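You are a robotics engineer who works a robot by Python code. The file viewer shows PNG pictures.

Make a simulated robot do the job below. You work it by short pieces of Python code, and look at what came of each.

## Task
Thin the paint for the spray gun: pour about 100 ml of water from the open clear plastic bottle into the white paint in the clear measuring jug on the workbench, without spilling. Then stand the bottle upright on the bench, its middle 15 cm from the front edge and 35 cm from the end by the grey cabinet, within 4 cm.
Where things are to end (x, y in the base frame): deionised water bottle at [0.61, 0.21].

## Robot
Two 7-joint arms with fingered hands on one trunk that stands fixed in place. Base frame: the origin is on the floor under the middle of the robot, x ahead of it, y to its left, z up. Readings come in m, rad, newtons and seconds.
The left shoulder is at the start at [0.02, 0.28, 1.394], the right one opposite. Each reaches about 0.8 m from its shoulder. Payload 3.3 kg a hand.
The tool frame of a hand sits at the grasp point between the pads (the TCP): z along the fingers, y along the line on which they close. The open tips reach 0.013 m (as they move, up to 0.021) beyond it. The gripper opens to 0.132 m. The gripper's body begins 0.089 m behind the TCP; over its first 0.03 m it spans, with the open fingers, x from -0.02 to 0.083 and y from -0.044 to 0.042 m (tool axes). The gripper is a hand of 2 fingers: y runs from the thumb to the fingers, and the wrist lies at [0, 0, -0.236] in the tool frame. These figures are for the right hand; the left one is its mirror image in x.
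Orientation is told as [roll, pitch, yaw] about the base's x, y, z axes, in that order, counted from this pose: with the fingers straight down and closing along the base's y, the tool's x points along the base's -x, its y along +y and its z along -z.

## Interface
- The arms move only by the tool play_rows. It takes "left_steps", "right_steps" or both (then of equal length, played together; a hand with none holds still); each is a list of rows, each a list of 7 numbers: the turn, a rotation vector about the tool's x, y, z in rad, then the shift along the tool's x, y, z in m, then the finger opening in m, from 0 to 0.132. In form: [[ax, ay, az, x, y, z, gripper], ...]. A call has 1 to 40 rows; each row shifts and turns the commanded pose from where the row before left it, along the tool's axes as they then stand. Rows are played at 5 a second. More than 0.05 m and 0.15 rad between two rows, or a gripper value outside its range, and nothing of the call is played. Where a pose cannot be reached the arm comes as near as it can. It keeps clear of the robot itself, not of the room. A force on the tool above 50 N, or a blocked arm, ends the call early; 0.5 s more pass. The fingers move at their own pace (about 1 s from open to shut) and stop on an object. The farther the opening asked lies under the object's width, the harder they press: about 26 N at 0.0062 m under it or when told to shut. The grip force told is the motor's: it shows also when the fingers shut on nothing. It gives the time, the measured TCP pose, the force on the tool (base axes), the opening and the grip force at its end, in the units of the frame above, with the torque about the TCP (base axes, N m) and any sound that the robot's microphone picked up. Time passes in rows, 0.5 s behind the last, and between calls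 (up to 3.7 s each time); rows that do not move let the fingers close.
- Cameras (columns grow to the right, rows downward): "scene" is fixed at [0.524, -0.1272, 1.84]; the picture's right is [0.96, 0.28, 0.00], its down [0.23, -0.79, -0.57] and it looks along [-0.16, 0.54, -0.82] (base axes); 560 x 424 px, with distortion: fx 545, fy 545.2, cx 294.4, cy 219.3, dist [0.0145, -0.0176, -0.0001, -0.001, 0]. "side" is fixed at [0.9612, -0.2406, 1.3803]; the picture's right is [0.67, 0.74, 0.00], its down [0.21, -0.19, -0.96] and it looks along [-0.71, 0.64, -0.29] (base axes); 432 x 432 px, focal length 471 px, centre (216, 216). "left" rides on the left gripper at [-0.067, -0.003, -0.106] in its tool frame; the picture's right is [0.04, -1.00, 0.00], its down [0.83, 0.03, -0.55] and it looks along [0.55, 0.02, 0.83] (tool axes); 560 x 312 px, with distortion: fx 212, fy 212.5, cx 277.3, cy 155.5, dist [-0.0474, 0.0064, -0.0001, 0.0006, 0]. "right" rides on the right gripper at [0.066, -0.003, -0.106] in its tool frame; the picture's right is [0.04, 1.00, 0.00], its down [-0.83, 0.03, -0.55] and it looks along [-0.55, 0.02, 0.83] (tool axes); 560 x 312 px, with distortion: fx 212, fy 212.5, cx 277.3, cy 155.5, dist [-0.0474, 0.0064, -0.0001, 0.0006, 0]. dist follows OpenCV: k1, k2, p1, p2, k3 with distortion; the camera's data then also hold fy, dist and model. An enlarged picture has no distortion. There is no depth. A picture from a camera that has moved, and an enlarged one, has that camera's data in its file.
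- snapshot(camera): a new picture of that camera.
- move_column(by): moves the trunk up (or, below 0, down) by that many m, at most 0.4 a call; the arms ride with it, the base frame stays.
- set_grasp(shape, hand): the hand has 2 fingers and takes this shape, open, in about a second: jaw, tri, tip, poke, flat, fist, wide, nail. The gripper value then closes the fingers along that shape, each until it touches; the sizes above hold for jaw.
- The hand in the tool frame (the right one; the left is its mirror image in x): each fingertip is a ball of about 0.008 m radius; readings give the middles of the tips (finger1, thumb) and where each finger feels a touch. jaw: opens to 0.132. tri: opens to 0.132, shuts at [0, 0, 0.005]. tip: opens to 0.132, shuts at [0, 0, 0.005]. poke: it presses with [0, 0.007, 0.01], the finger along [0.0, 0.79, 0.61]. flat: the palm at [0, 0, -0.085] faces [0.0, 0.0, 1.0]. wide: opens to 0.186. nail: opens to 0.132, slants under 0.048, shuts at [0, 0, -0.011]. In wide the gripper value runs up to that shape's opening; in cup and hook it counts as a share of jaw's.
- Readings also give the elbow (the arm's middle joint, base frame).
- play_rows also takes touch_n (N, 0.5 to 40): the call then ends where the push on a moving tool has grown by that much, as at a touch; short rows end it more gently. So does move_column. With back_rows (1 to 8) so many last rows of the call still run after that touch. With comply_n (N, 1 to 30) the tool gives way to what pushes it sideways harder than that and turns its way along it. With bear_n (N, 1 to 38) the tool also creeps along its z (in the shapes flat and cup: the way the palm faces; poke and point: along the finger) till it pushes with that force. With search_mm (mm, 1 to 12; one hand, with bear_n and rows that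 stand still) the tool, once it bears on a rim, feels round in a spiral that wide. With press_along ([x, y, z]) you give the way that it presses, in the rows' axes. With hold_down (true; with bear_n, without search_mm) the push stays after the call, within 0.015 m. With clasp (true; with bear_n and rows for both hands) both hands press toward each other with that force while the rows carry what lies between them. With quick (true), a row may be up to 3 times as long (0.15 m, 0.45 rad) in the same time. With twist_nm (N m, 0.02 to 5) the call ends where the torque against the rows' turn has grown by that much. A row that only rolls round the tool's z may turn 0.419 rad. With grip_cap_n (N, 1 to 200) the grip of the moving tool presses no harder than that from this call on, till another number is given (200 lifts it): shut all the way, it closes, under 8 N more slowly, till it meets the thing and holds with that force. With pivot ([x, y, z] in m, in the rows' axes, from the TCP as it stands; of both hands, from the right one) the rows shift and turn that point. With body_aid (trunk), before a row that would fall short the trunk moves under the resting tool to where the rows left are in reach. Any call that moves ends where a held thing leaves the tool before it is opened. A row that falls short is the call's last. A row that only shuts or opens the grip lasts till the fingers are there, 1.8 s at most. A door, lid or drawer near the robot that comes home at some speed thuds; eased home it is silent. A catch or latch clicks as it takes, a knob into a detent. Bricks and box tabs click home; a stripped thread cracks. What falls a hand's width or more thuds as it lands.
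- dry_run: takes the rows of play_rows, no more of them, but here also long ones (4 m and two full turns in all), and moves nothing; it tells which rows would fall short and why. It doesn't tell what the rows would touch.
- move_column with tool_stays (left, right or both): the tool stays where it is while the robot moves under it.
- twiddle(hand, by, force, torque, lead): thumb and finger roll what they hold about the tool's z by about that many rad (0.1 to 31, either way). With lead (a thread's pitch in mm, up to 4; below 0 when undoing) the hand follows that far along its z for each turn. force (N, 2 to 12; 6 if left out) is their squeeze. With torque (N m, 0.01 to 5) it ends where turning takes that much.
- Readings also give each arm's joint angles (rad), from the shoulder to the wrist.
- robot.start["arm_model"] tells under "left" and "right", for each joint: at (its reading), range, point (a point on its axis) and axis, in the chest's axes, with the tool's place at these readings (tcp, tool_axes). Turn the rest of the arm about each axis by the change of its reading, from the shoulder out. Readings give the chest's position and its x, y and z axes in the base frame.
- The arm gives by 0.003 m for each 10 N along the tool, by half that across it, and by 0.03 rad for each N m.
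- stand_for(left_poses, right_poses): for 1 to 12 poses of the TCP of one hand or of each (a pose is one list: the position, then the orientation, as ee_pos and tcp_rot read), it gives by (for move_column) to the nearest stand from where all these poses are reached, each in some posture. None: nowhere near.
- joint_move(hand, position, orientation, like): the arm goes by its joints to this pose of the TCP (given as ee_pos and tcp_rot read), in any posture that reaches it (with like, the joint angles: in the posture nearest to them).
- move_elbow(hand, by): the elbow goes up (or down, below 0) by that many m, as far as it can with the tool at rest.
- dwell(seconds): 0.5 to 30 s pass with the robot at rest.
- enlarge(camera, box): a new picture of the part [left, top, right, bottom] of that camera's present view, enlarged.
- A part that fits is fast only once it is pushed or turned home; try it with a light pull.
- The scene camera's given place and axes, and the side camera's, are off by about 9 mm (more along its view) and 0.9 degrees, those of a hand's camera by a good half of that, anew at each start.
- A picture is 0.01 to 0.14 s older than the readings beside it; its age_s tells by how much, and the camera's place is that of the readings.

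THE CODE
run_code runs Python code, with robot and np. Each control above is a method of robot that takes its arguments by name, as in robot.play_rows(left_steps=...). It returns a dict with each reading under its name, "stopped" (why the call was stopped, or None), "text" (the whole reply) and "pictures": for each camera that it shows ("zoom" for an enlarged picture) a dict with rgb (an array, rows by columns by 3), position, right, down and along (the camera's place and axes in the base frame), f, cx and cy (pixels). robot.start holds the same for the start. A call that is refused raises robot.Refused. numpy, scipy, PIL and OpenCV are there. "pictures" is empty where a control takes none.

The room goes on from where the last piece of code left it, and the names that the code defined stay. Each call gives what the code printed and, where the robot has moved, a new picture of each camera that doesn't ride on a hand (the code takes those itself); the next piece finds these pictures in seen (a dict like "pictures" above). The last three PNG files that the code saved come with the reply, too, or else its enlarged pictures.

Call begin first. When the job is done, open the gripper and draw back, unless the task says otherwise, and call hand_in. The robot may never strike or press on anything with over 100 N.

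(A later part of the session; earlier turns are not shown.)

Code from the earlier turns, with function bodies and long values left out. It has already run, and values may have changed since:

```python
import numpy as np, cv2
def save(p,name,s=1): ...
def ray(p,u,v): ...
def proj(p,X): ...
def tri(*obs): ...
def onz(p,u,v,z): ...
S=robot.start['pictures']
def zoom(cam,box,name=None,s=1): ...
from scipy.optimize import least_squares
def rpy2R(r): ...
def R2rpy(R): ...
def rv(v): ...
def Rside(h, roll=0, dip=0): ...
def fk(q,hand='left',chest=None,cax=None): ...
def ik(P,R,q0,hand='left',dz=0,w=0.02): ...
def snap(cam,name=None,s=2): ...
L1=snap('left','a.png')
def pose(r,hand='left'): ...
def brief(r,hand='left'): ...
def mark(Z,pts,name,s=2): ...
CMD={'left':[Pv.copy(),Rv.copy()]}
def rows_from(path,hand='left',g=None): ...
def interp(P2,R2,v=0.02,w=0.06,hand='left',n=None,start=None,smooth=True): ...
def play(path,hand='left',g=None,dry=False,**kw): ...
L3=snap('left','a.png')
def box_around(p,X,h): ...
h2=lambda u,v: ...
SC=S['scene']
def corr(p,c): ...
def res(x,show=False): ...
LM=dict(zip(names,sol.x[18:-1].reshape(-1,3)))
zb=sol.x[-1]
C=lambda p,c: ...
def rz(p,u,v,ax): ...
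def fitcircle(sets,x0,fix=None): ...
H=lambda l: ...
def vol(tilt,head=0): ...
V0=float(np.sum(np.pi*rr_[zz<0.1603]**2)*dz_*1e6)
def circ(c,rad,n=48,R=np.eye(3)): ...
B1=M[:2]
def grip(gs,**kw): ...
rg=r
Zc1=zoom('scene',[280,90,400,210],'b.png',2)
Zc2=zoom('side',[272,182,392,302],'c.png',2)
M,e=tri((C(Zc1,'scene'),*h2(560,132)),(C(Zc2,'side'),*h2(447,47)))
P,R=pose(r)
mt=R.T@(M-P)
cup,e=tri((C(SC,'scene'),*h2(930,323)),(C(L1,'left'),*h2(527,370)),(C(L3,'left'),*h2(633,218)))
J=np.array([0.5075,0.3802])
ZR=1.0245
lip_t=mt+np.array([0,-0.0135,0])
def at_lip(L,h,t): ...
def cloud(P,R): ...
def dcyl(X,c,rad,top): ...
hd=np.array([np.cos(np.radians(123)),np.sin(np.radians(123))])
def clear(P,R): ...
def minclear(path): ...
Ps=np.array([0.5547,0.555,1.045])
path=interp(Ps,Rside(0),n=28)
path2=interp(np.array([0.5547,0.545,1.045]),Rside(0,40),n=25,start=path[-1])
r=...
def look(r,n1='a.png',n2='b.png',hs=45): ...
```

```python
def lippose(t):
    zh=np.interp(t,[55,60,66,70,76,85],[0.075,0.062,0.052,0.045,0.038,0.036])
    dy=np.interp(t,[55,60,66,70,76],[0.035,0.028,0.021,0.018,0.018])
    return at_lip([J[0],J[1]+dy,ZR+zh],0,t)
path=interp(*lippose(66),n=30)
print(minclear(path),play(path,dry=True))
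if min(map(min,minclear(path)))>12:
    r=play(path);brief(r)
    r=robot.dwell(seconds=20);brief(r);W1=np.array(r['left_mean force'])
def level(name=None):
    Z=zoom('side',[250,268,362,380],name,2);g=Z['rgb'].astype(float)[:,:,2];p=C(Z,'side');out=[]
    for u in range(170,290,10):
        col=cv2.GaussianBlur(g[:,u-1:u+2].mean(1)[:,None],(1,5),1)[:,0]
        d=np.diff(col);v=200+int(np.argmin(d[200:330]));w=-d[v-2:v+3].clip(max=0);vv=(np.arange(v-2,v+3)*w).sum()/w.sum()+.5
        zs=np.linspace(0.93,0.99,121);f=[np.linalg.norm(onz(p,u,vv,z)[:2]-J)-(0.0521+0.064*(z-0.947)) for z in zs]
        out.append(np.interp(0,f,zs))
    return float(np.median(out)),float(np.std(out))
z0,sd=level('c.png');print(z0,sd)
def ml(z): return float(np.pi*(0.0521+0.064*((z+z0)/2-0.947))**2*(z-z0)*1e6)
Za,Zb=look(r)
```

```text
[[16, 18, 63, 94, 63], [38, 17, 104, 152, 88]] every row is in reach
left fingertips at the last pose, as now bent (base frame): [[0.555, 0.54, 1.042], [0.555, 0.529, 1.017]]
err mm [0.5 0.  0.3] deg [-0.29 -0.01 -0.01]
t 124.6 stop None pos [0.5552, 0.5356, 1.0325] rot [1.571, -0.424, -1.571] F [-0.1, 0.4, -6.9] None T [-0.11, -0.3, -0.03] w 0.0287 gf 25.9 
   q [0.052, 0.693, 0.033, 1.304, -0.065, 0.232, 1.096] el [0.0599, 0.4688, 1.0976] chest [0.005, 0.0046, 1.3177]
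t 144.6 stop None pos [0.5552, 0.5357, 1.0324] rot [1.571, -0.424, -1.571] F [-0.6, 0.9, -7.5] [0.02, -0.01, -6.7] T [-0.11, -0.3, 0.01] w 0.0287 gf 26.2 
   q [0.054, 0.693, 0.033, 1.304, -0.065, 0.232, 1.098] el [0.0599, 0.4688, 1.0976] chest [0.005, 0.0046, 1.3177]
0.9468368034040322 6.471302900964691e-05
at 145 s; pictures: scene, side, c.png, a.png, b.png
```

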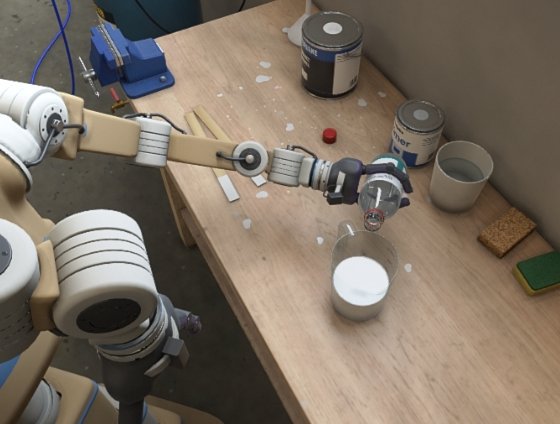

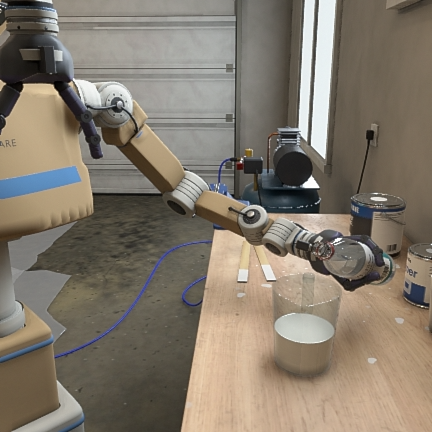

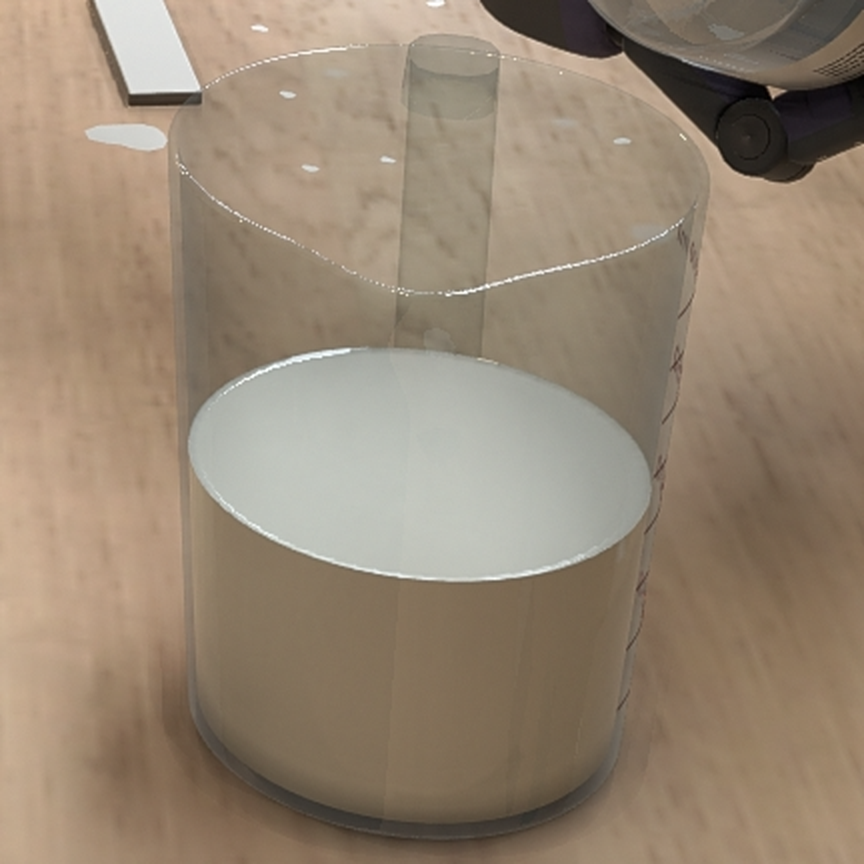

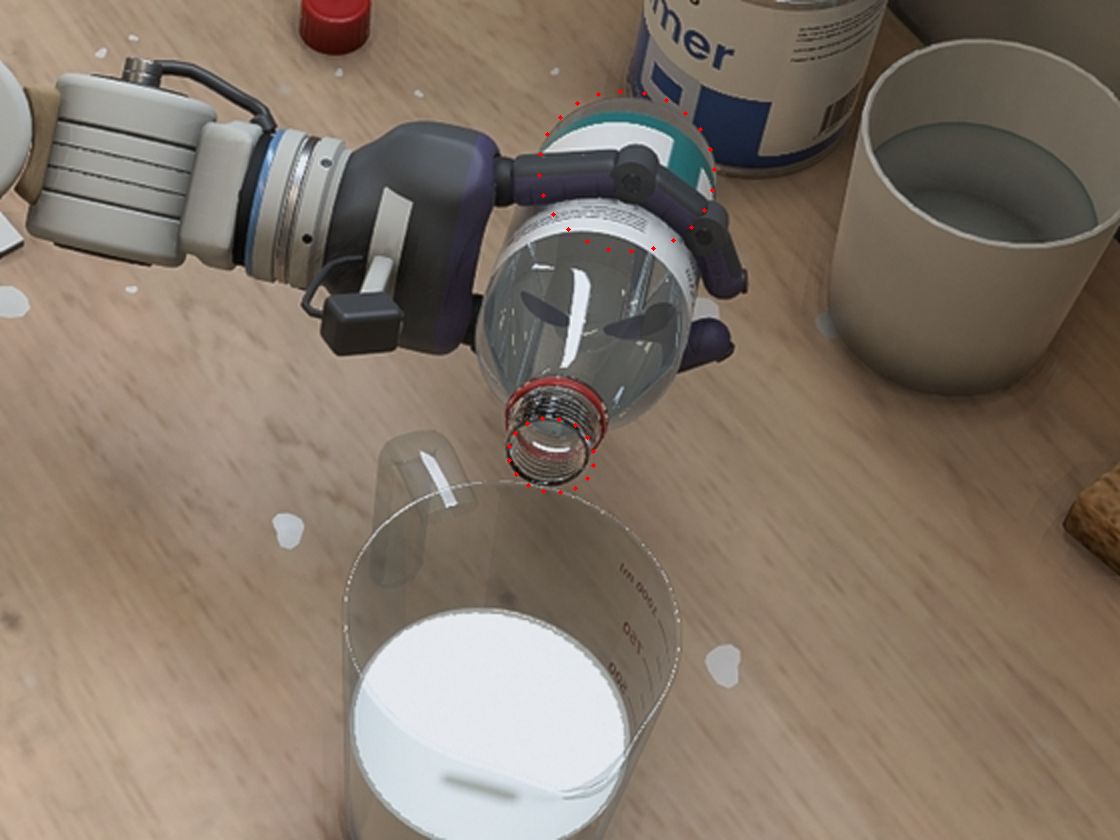

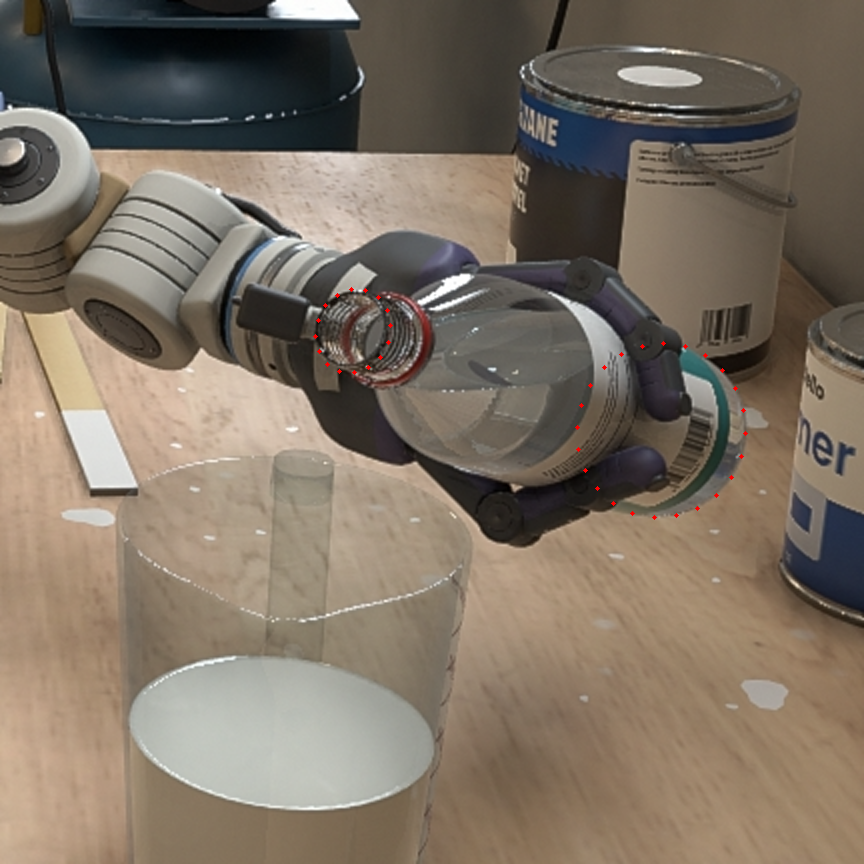

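```python
M,e=tri((C(Za,'scene'),*h2(549,452)),(C(Zb,'side'),*h2(355,332)));P,R=pose(r);print(M,e,R.T@(M-P),mt)
TILT=[66.]
def tiltpath(t2,n,t1=None):
    t1=TILT[0] if t1 is None else t1
    ss=np.linspace(0,1,n+1)[1:];ss=ss*ss*(3-2*ss)
    return [lippose(t1+(t2-t1)*s) for s in ss]
def tilt(t2,n):
    r=play(tiltpath(t2,n));TILT[0]=t2;return r
print(minclear(tiltpath(84,20)),play(tiltpath(84,20),dry=True))
r=tilt(73,12);brief(r)
r=robot.dwell(seconds=2);brief(r)
z,sd=level();print('ml',ml(z),sd)
def lookmouth(r,n1='a.png',n2='b.png'):
    c=np.array([J[0],J[1]+0.03,1.01])
    Za=zoom('scene',box_around(C(SC,'scene'),c,60),n1,2)
    Zb=zoom('side',box_around(C(S['side'],'side'),c,68),n2,2)
lookmouth(r)
```

```text
[0.5072 0.4096 1.0883] [0.0002, 0.0002] [-0.138  -0.0009 -0.048 ] [-0.1408 -0.0006 -0.0472]
[[14, 17, 63, 95, 77], [35, 17, 107, 172, 88]] every row is in reach
left fingertips at the last pose, as now bent (base frame): [[0.555, 0.541, 1.07], [0.555, 0.538, 1.044]]
err mm [ 0.2 -0.3 -0.3] deg [-0.02 -0.01  0.05]
t 147.1 stop None pos [0.5549, 0.5367, 1.0381] rot [1.571, -0.297, -1.57] F [0.1, -0.7, -6.7] None T [-0.11, -0.27, 0.0] w 0.0272 gf 26.1 
   q [0.047, 0.719, 0.009, 1.323, -0.035, 0.22, 1.005] el [0.0585, 0.4745, 1.1035] chest [0.0049, 0.0046, 1.3177]
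t 149.2 stop None pos [0.5549, 0.5366, 1.038] rot [1.571, -0.297, -1.57] F [-0.2, -0.5, -6.2] [0.04, -0.12, -6.87] T [-0.11, -0.33, 0.01] w 0.0272 gf 25.7 
   q [0.047, 0.719, 0.009, 1.321, -0.033, 0.22, 1.005] el [0.0585, 0.4745, 1.1035] chest [0.005, 0.0046, 1.3177]
ml -0.008785281413698966 6.0411238354567686e-05
at 149 s; pictures: scene, side, a.png, b.png
```

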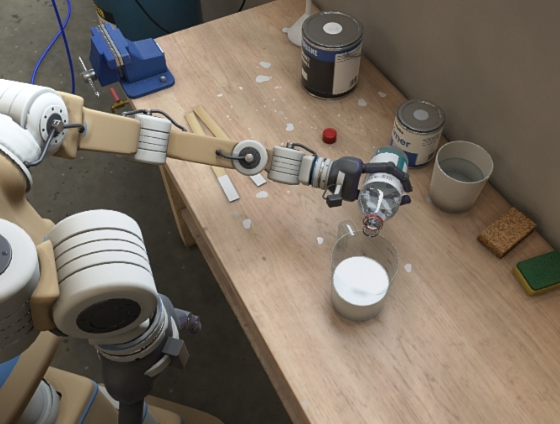

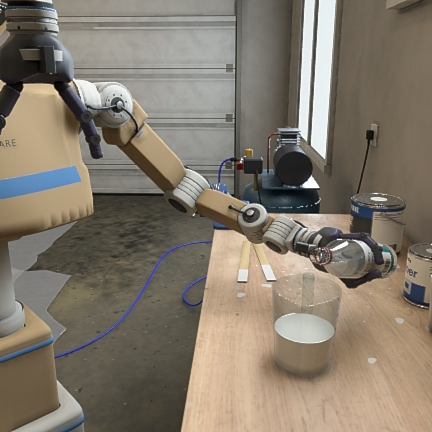

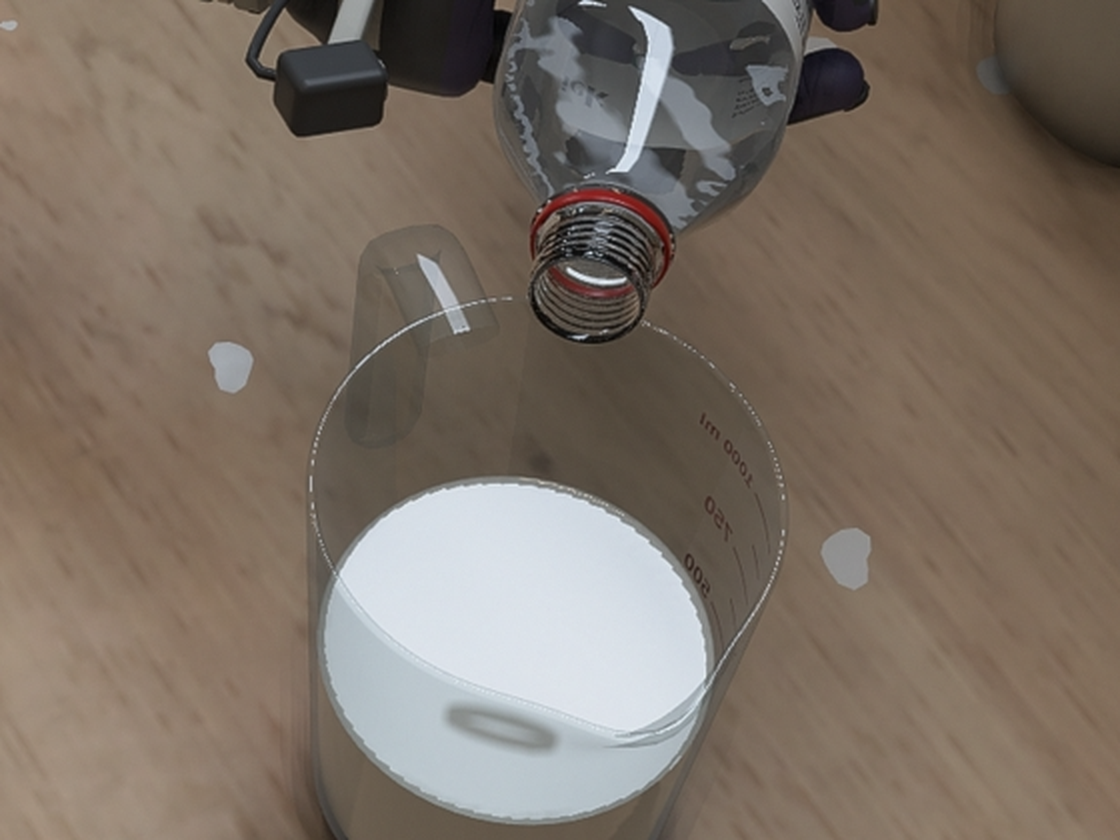

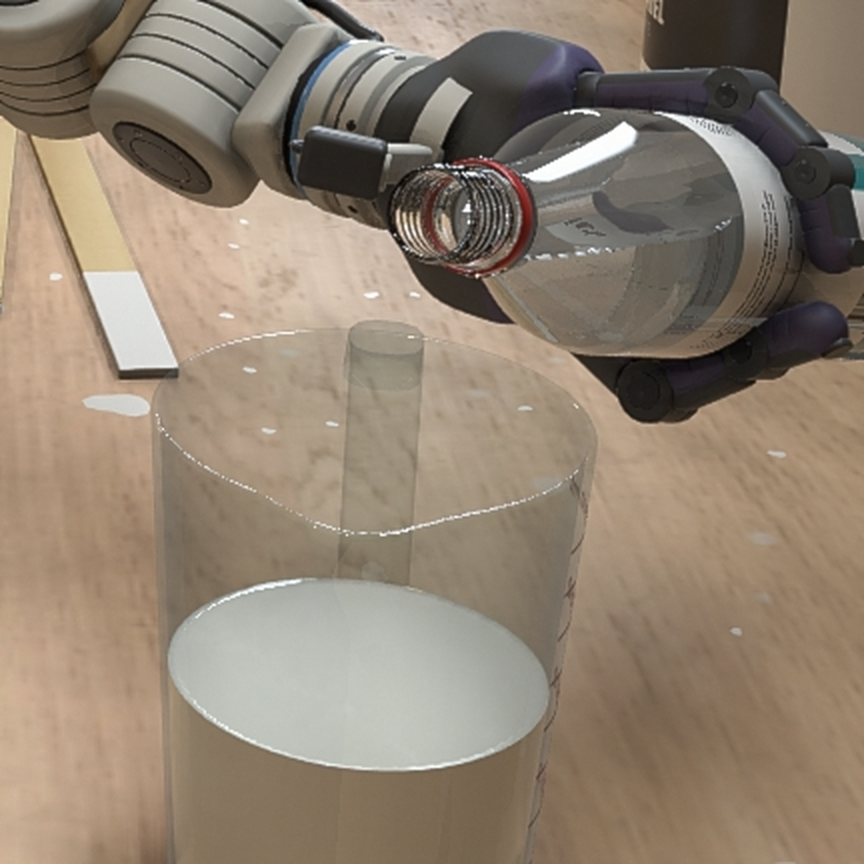

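```python
mt=np.array([-0.138,-0.0008,-0.0478]);lip_t=mt+np.array([0,-0.0135,0])
r=tilt(78.5,9);brief(r)
for i in range(6):
    z,sd=level();print(r['clock'],'ml',round(ml(z),1),round(sd,5),r.get('left_mean force'))
    if i==1: lookmouth(r)
    if ml(z)>70: break
    r=robot.dwell(seconds=0.5)
r=tilt(72,6);brief(r)
r=robot.dwell(seconds=12);brief(r)
z,sd=level('c.png');print('ml',ml(z),sd,'by weight',(r['left_mean force'][2]+6.71)/9.81*1000)
```

```text
err mm [-0.1  0.  -0.2] deg [-0.02 -0.01 -0.07]
t 151.2 stop None pos [0.5552, 0.5363, 1.0482] rot [1.571, -0.201, -1.572] F [-0.9, 0.0, -6.4] None T [-0.1, -0.31, 0.03] w 0.0272 gf 26.2 
   q [0.037, 0.763, -0.031, 1.361, 0.01, 0.188, 0.963] el [0.0547, 0.482, 1.1081] chest [0.0049, 0.0045, 1.3178]
151.2 ml 25.3 0.00646 None
151.8 ml 23.7 0.00602 [-0.13, 0.02, -6.69]
153.4 ml 37.2 0.01151 [0.47, -0.02, -6.72]
154.1 ml 18.4 0.00132 [0.11, -0.08, -6.74]
154.7 ml 20.1 0.00073 [0.46, -0.13, -6.44]
155.3 ml 21.2 0.00104 [0.04, -0.12, -6.58]
err mm [-0.1  0.2  1.2] deg [ 0.12 -0.01 -0.24]
t 157.6 stop None pos [0.5552, 0.5341, 1.0393] rot [1.571, -0.312, -1.575] F [0.0, -0.3, -7.5] None T [-0.11, -0.31, 0.0] w 0.0271 gf 26.2 
   q [0.044, 0.728, -0.012, 1.332, -0.014, 0.216, 1.035] el [0.0561, 0.4734, 1.1025] chest [0.0049, 0.0045, 1.3178]
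t 169.6 stop None pos [0.5551, 0.5339, 1.038] rot [1.571, -0.312, -1.575] F [0.2, -0.2, -6.5] [0.06, -0.03, -6.39] T [-0.11, -0.29, -0.01] w 0.0271 gf 25.9 
   q [0.047, 0.728, -0.014, 1.328, -0.014, 0.218, 1.033] el [0.0603, 0.4741, 1.1035] chest [0.005, 0.0046, 1.3178]
ml 24.329451999801666 8.193859217421807e-05 by weight 32.61977573904183
at 170 s; pictures: scene, side, a.png, b.png, c.png
```

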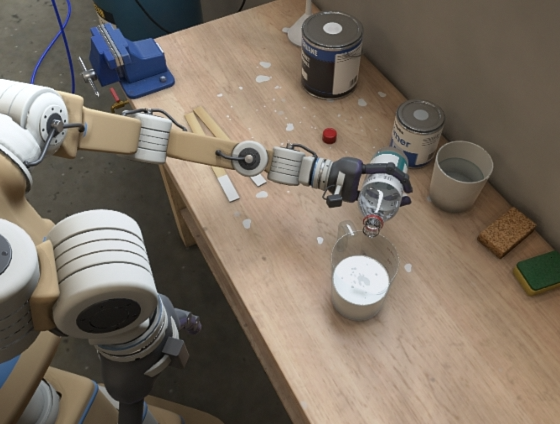

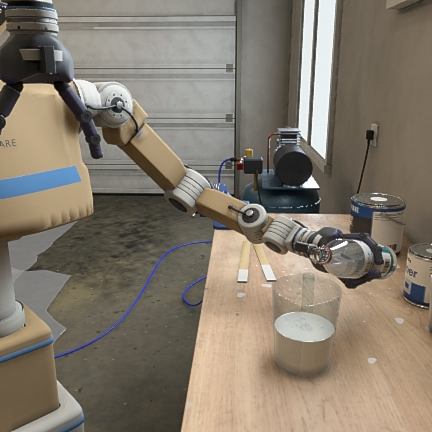

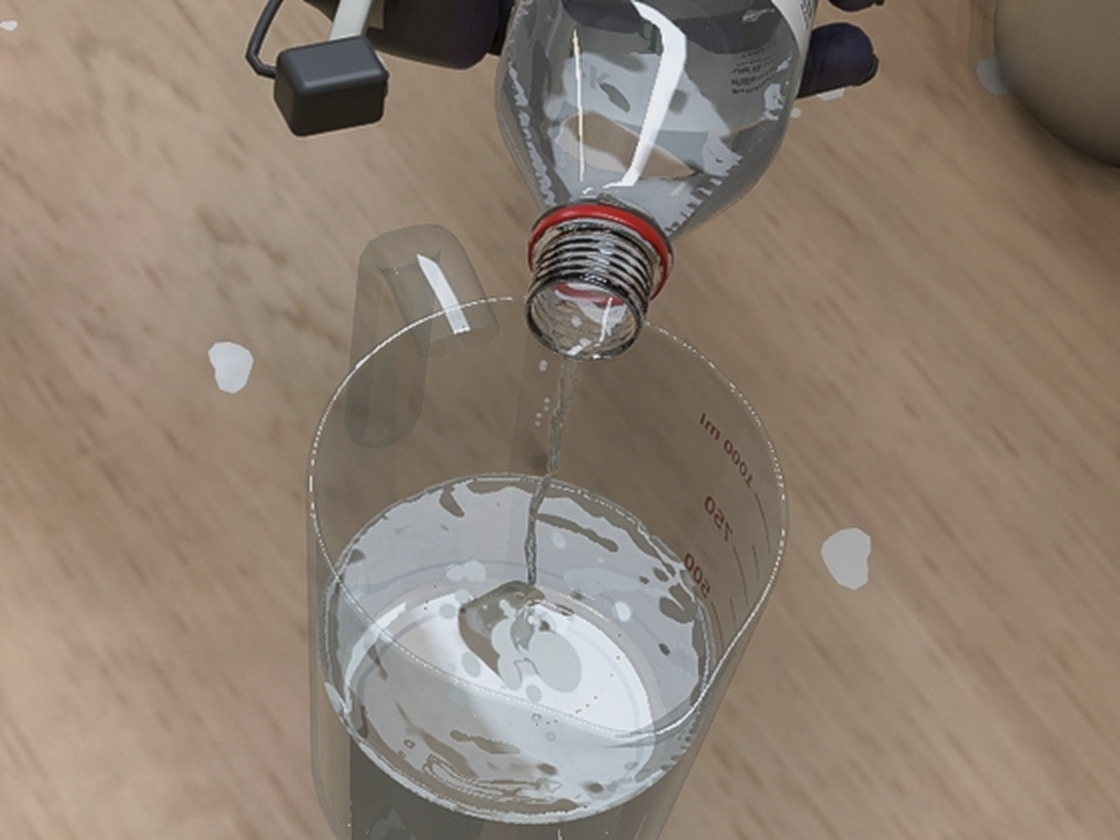

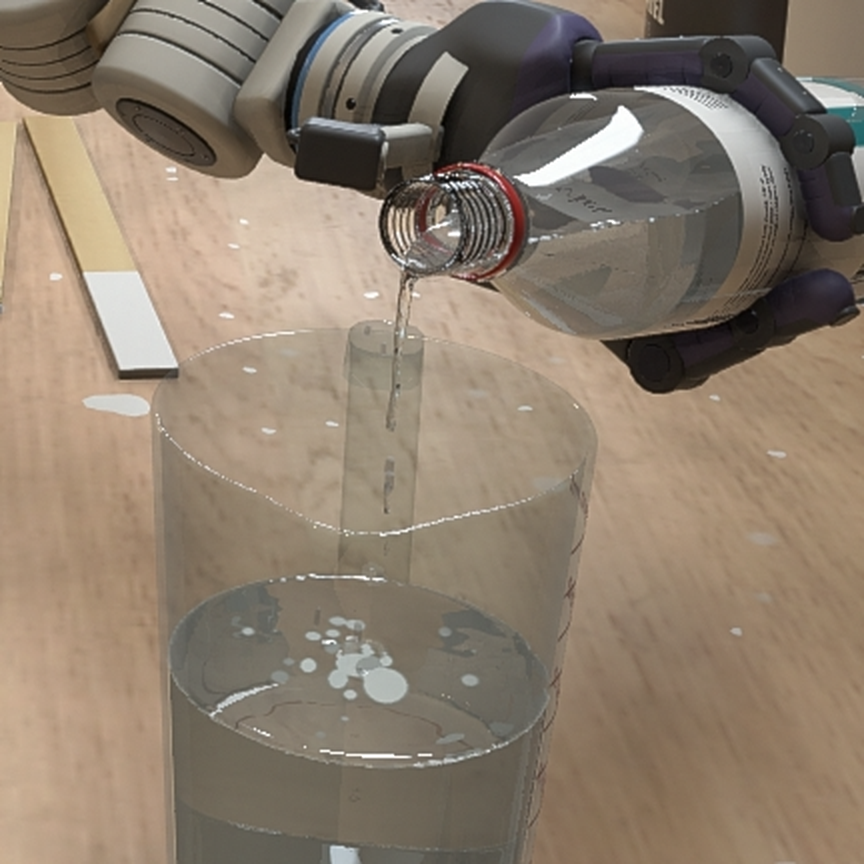

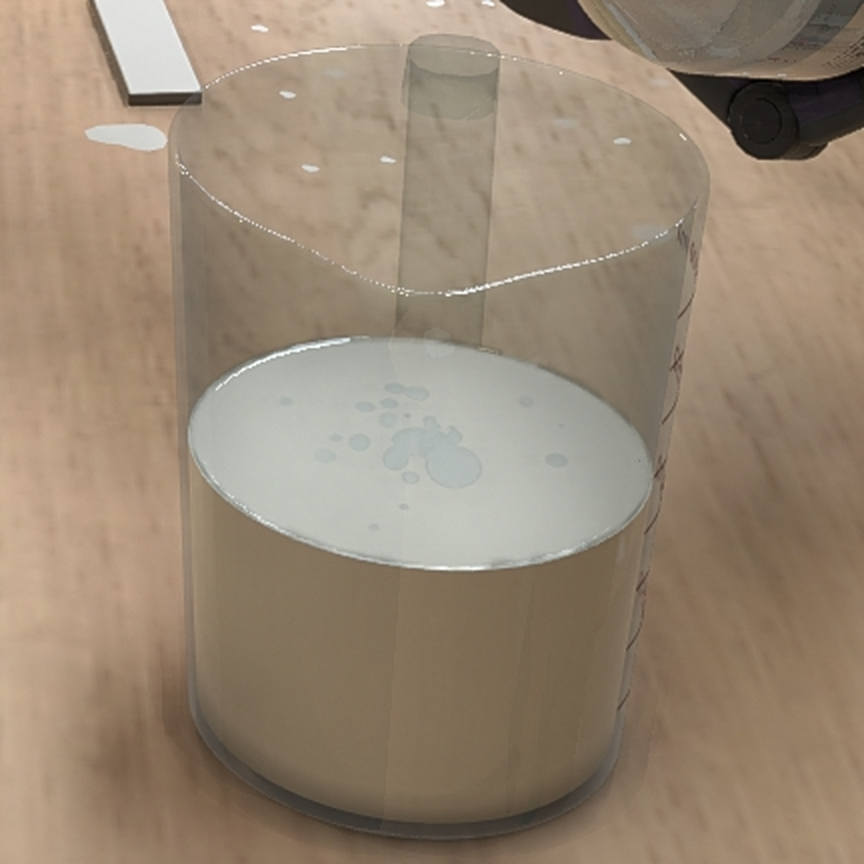

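```python
from scipy.optimize import brentq
from scipy.interpolate import RegularGridInterpolator as RGI
Ts=np.arange(68,88.1,0.5);Hs=np.linspace(0,0.02,41)
VT=np.array([[vol(t,h) for h in Hs] for t in Ts]);VI=RGI((Ts,Hs),VT)
def Q(h,cd):
    if h<=0: return 0
    z=np.linspace(0,h,30);w=2*np.sqrt(np.clip(z*(0.025-z),0,None))
    return cd*np.trapezoid(np.sqrt(2*9.81*(h-z))*w,z)*1e6
def sim(pulses,cd,off):
    V=V0;out=[]
    for t0,t1,nu,hold,t2,nd in pulses:
        T=np.arange(0,nu*.2+hold+nd*.2,0.04);sm=lambda s:np.clip(s,0,1)**2*(3-2*np.clip(s,0,1))
        a=t0+(t1-t0)*sm(T/(nu*.2))+(t2-t1)*sm((T-nu*.2-hold)/(nd*.2))
        for ai in a:
            vs=VI(np.stack([np.full(41,ai+off),Hs],1));V-=Q(np.interp(V,vs,Hs),cd)*0.04
        out.append(round(V0-V,1))
    return out
p1=(73,78.5,9,5.0,72,6)
for cd in (0.3,0.45,0.6,0.9):
    off=brentq(lambda o:sim([p1],cd,o)[0]-25,-2.5,2.5,xtol=.02)
    print(cd,round(off,2),[(t,h,sim([p1,(72,t,10,h,72,7)],cd,off)[1]) for t,h in [(81,2.5),(81,4),(81.5,2.5),(82,2.5)]])
```

```text
0.3 0.65 [(81, 2.5, np.float64(59.4)), (81, 4, np.float64(69.7)), (81.5, 2.5, np.float64(66.4)), (82, 2.5, np.float64(73.9))]
0.45 0.2 [(81, 2.5, np.float64(62.8)), (81, 4, np.float64(73.1)), (81.5, 2.5, np.float64(71.2)), (82, 2.5, np.float64(80.2))]
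0.6 -0.08 [(81, 2.5, np.float64(65.1)), (81, 4, np.float64(75.2)), (81.5, 2.5, np.float64(74.5)), (82, 2.5, np.float64(84.5))]
0.9 -0.4 [(81, 2.5, np.float64(68.8)), (81, 4, np.float64(78.3)), (81.5, 2.5, np.float64(79.5)), (82, 2.5, np.float64(91.0))]
at 170 s; pictures: none, as the robot has not moved
```

```python
def pulse(t,nu,nh,nd,tb=72.):
    path=tiltpath(t,nu)+[lippose(t)]*nh+tiltpath(tb,nd,t)
    r=play(path);TILT[0]=tb;return r
r=pulse(81.5,10,13,7);brief(r)
p2=(72,81.5,10,2.6,72,7)
r=robot.dwell(seconds=3)
r=robot.dwell(seconds=25);brief(r)
z,sd=level('c.png');print('ml',ml(z),sd,'by weight',(r['left_mean force'][2]+6.71)/9.81*1000)
Za,Zb=look(r)
```

```text
err mm [-0.3 -1.5  0.9] deg [ 0.01  0.1  -0.27]
t 176.1 stop None pos [0.555, 0.5324, 1.039] rot [1.569, -0.314, -1.575] F [0.1, -0.2, -6.2] None T [-0.14, -0.28, 0.0] w 0.0269 gf 26.0 
   q [0.047, 0.724, -0.009, 1.33, -0.021, 0.211, 1.03] el [0.058, 0.4711, 1.1048] chest [0.005, 0.0045, 1.3178]
t 204.1 stop None pos [0.5548, 0.5326, 1.0387] rot [1.57, -0.315, -1.575] F [0.4, 0.6, -5.8] [-0.05, 0.0, -5.88] T [-0.13, -0.29, 0.01] w 0.0268 gf 26.0 
   q [0.047, 0.724, -0.009, 1.328, -0.021, 0.213, 1.03] el [0.058, 0.4711, 1.1048] chest [0.0049, 0.0045, 1.3178]
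ml 83.16084651050627 3.648220993995516e-05 by weight 84.60754332313967
at 204 s; pictures: scene, side, c.png, a.png, b.png
```

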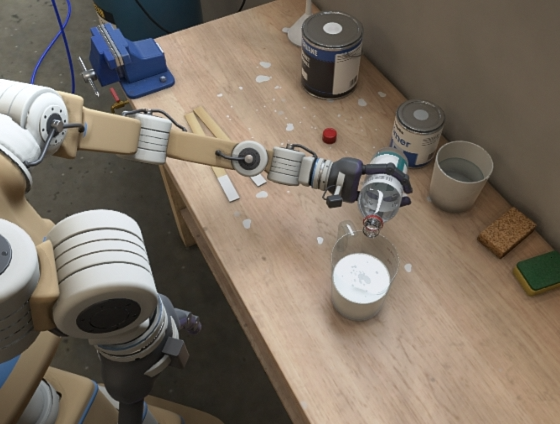

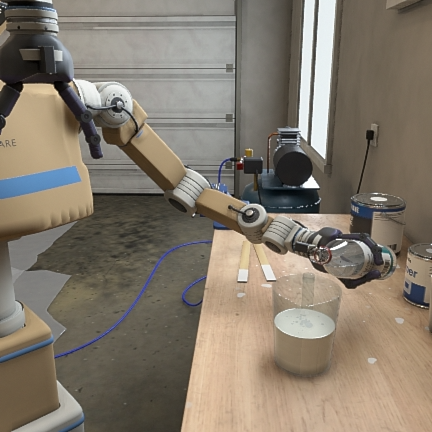

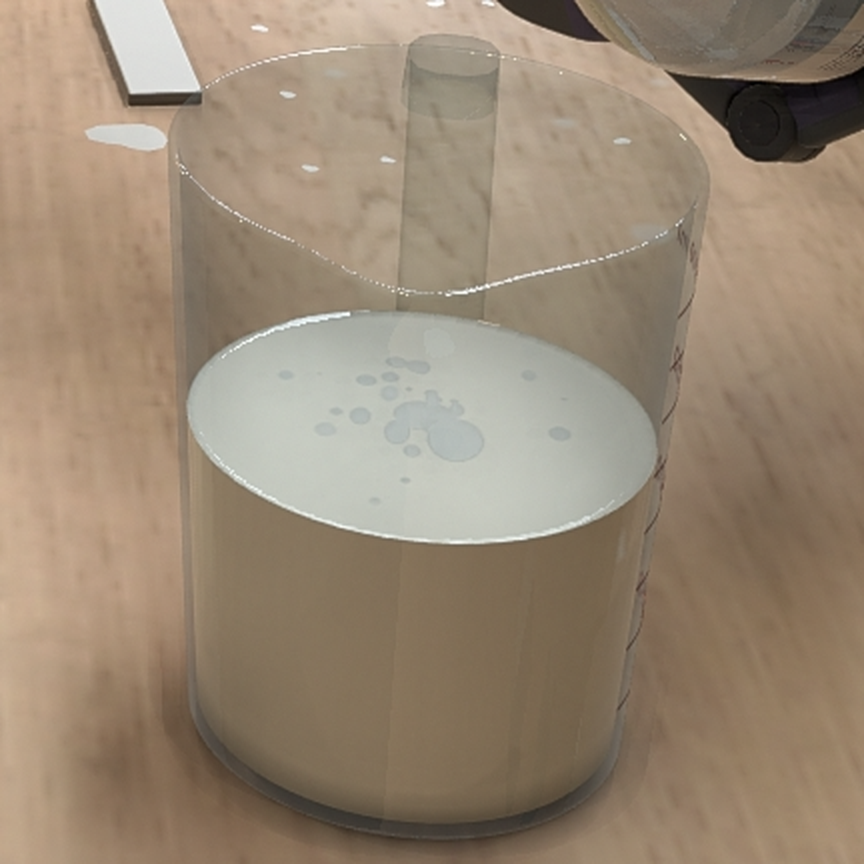

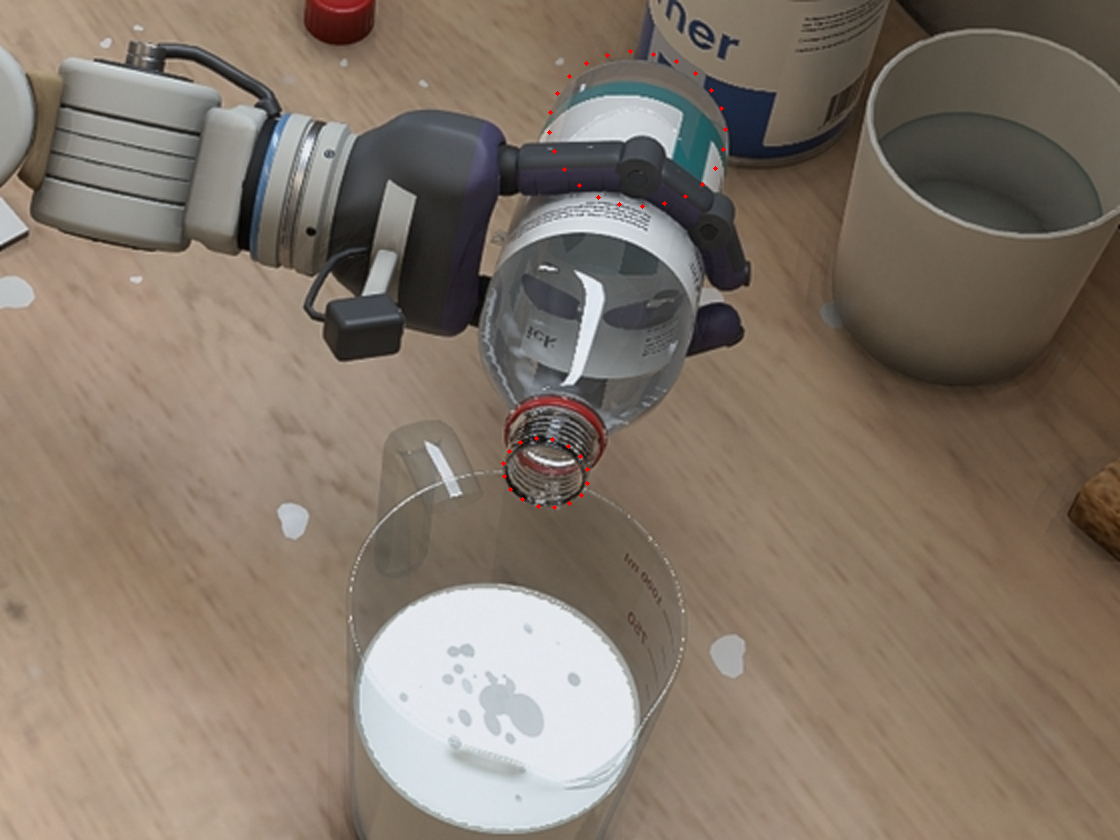

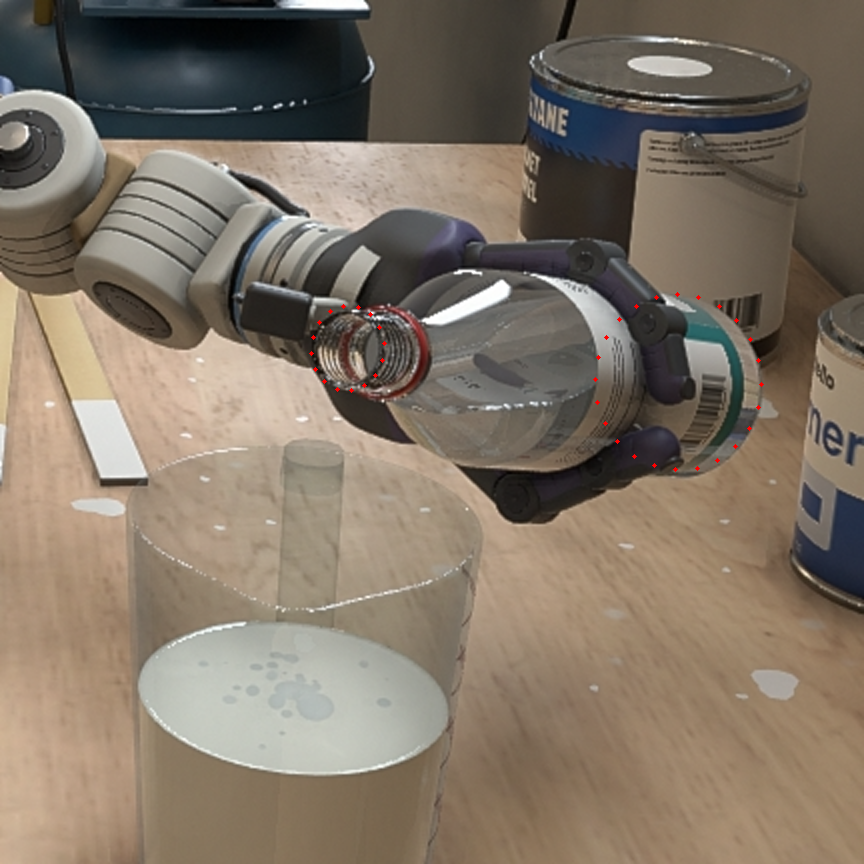

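```python
def sim_(pulses,cd,off):
    V=V0;out=[]
    for t0,t1,nu,hold,t2,nd in pulses:
        T=np.arange(0,nu*.2+hold+nd*.2,0.04);sm=lambda s:np.clip(s,0,1)**2*(3-2*np.clip(s,0,1))
        a=t0+(t1-t0)*sm(T/(nu*.2))+(t2-t1)*sm((T-nu*.2-hold)/(nd*.2))
        for ai in a:
            vs=VI(np.stack([np.full(41,ai+off),Hs],1));V-=Q(np.interp(V,vs,Hs),cd)*0.04
        out.append(V0-V)
    return np.array(out)
s=least_squares(lambda x:sim_([p1,p2],*x)-[24.5,83.5],[1.0,-0.5],diff_step=0.02,max_nfev=15);print(s.x,s.fun)
cand=[(nh,sim_([p1,p2,(72,81.5,10,nh*.2,72,7)],*s.x)[2]) for nh in (2,4,6,8,10,12)];print(np.round(cand,1))
nh=min(cand,key=lambda c:abs(c[1]-100))[0]
r=pulse(81.5,10,nh,7);brief(r)
r=robot.dwell(seconds=3)
r=robot.dwell(seconds=25);brief(r)
z,sd=level('c.png');print('ml',ml(z),sd,'by weight',(r['left_mean force'][2]+6.71)/9.81*1000)
Za,Zb=look(r)
```

```text
[ 1.2431 -0.6374] [-0. -0.]
[[ 2.  89.5]
 [ 4.  91.9]
 [ 6.  94. ]
 [ 8.  95.9]
 [10.  97.6]
 [12.  99.2]]
err mm [-0.7 -0.1 -0.2] deg [ 0.18  0.15 -0.23]
t 210.2 stop None pos [0.5546, 0.5338, 1.0379] rot [1.568, -0.311, -1.574] F [-0.5, 0.4, -6.1] None T [-0.13, -0.26, 0.02] w 0.0268 gf 26.1 
   q [0.045, 0.723, -0.002, 1.33, -0.026, 0.213, 1.025] el [0.0559, 0.4739, 1.1053] chest [0.0049, 0.0045, 1.3178]
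t 238.3 stop None pos [0.5546, 0.5336, 1.038] rot [1.568, -0.311, -1.574] F [-0.1, -0.7, -5.9] [0.03, -0.05, -5.68] T [-0.14, -0.28, 0.01] w 0.0268 gf 25.6 
   q [0.045, 0.723, -0.003, 1.33, -0.026, 0.213, 1.025] el [0.0559, 0.4739, 1.1053] chest [0.0049, 0.0045, 1.3178]
ml 102.54294532046691 6.028794027527823e-05 by weight 104.9949031600408
at 238 s; pictures: scene, side, c.png, a.png, b.png
```

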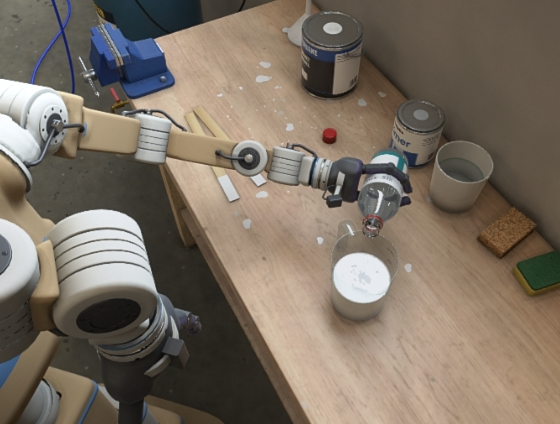

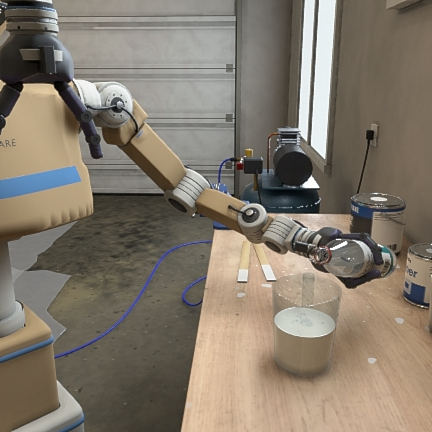

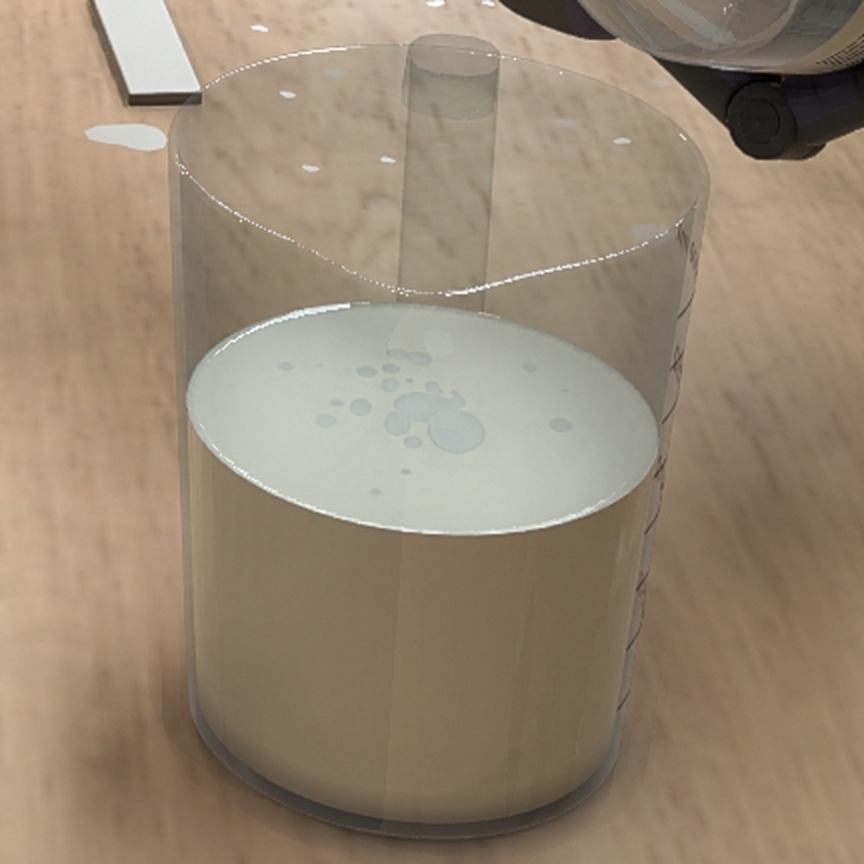

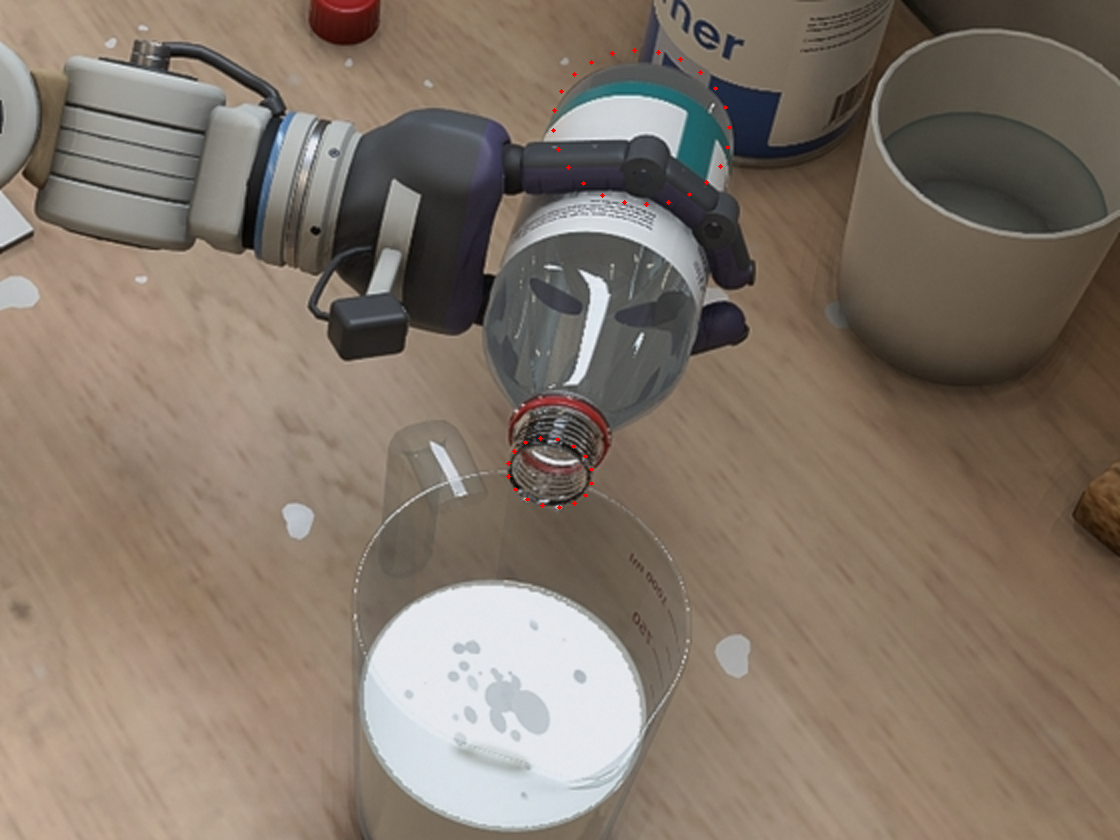

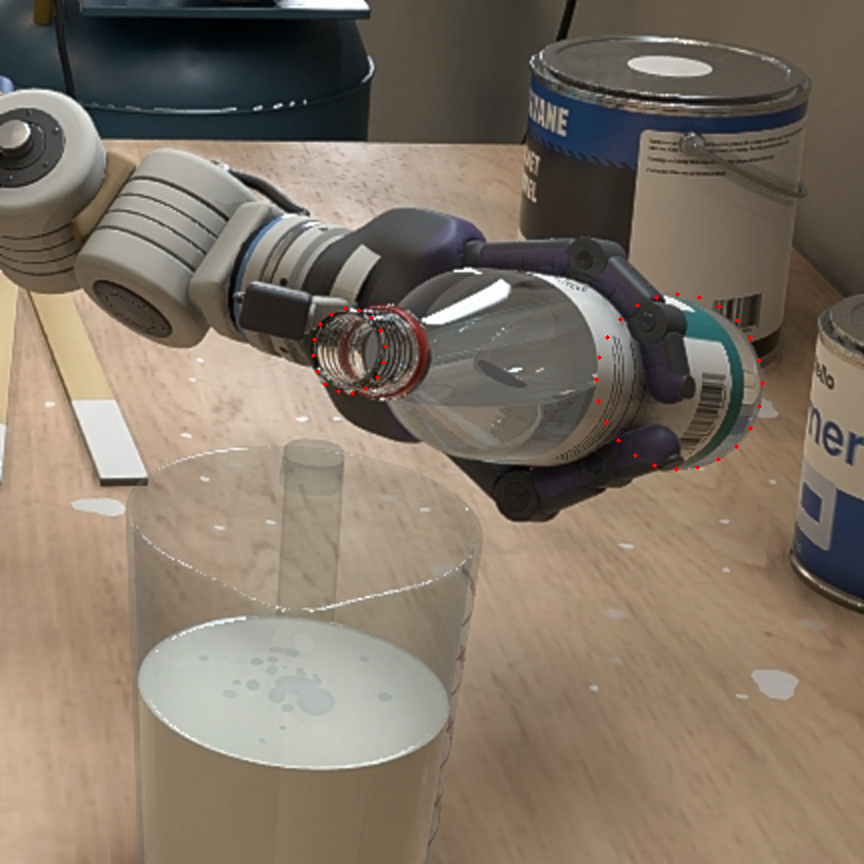

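```python
path=tiltpath(64,10)
path+=interp(np.array([0.5547,0.55,1.05]),Rside(0,40),n=20,start=path[-1])
print(minclear(path));r=play(path);brief(r)
path=interp(np.array([0.5547,0.555,1.10]),Rside(0,0),n=24)
print(minclear(path));r=play(path);brief(r)
path=interp(np.array([0.565,0.53,1.19]),Rside(0,0),n=14)
print(minclear(path),play(path,dry=True));r=play(path);brief(r)
hP=3;Rp=Rside(hP);Pp=np.array([0.61,0.21,zb])-Rp@(mt+[0.244,0,0]);print(Pp)
pathA=interp(np.r_[Pp[:2],1.19],Rp,n=36)
pathB=interp(Pp,Rp,n=4,start=pathA[-1],smooth=False)
print(minclear(pathA),minclear(pathB),play(pathA+pathB,dry=True))
Za,Zb=look(r)
```

```text
[[14, 17, 63, 92, 66], [34, 15, 104, 149, 87]]
err mm [-0.2 -0.6  0. ] deg [ 0.21  0.07 -0.32]
t 244.4 stop None pos [0.5545, 0.5494, 1.05] rot [1.569, -0.869, -1.575] F [0.4, -0.1, -5.8] None T [-0.1, -0.3, 0.02] w 0.0269 gf 25.5 
   q [0.066, 0.672, 0.175, 1.311, -0.222, 0.211, 1.482] el [0.0625, 0.4663, 1.0983] chest [0.0049, 0.0045, 1.3178]
[[62, 53, 68, 94, 66], [55, 24, 104, 143, 102]]
err mm [0.  0.  0.2] deg [ 0.33  0.04 -0.23]
t 249.5 stop None pos [0.5547, 0.555, 1.1002] rot [1.457, -1.565, -1.461] F [-0.2, 0.5, -6.1] None T [-0.03, -0.27, -0.01] w 0.0265 gf 25.7 
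   q [0.101, 0.618, 0.401, 1.431, -0.461, 0.052, 2.121] el [0.0687, 0.4568, 1.0908] chest [0.0049, 0.0045, 1.318]
[[65, 52, 101, 148, 117], [85, 57, 112, 145, 173]] every row is in reach
left fingertips at the last pose, as now bent (base frame): [[0.565, 0.537, 1.19], [0.567, 0.514, 1.19]]
err mm [0.9 0.8 0.1] deg [ 0.32  0.1  -0.29]
t 252.5 stop None pos [0.5659, 0.5308, 1.1901] rot [1.259, -1.565, -1.264] F [0.3, 0.2, -6.0] None T [-0.03, -0.29, 0.0] w 0.0264 gf 26.1 
   q [0.175, 0.679, 0.415, 1.682, -0.536, -0.223, 2.306] el [0.0845, 0.4746, 1.1063] chest [0.0047, 0.0038, 1.3164]
[0.6577 0.2133 0.9841]
[[60, 67, 144, 187, 206], [115, 120, 197, 223, 262]] [[101, 213, 380, 491, 0], [65, 168, 352, 468, 56]] every row is in reach
left fingertips at the last pose, as now bent (base frame): [[0.656, 0.221, 0.983], [0.659, 0.198, 0.983]]
Traceback (most recent call last):
  File "code30", line 13, in <module>
    Za,Zb=look(r)
          ~~~~^^^
  File "code23", line 19, in look
    Zb=zoom('side',box_around(C(S['side'],'side'),c,85));mark(C(Zb,'side'),pts,n2)
  File "code3", line 6, in zoom
    r=robot.enlarge(camera=cam,box=box);Z=r['pictures']['zoom']
Refused: 454 is not a number from 0 to 432
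at 253 s; pictures: scene, side, a.png
```

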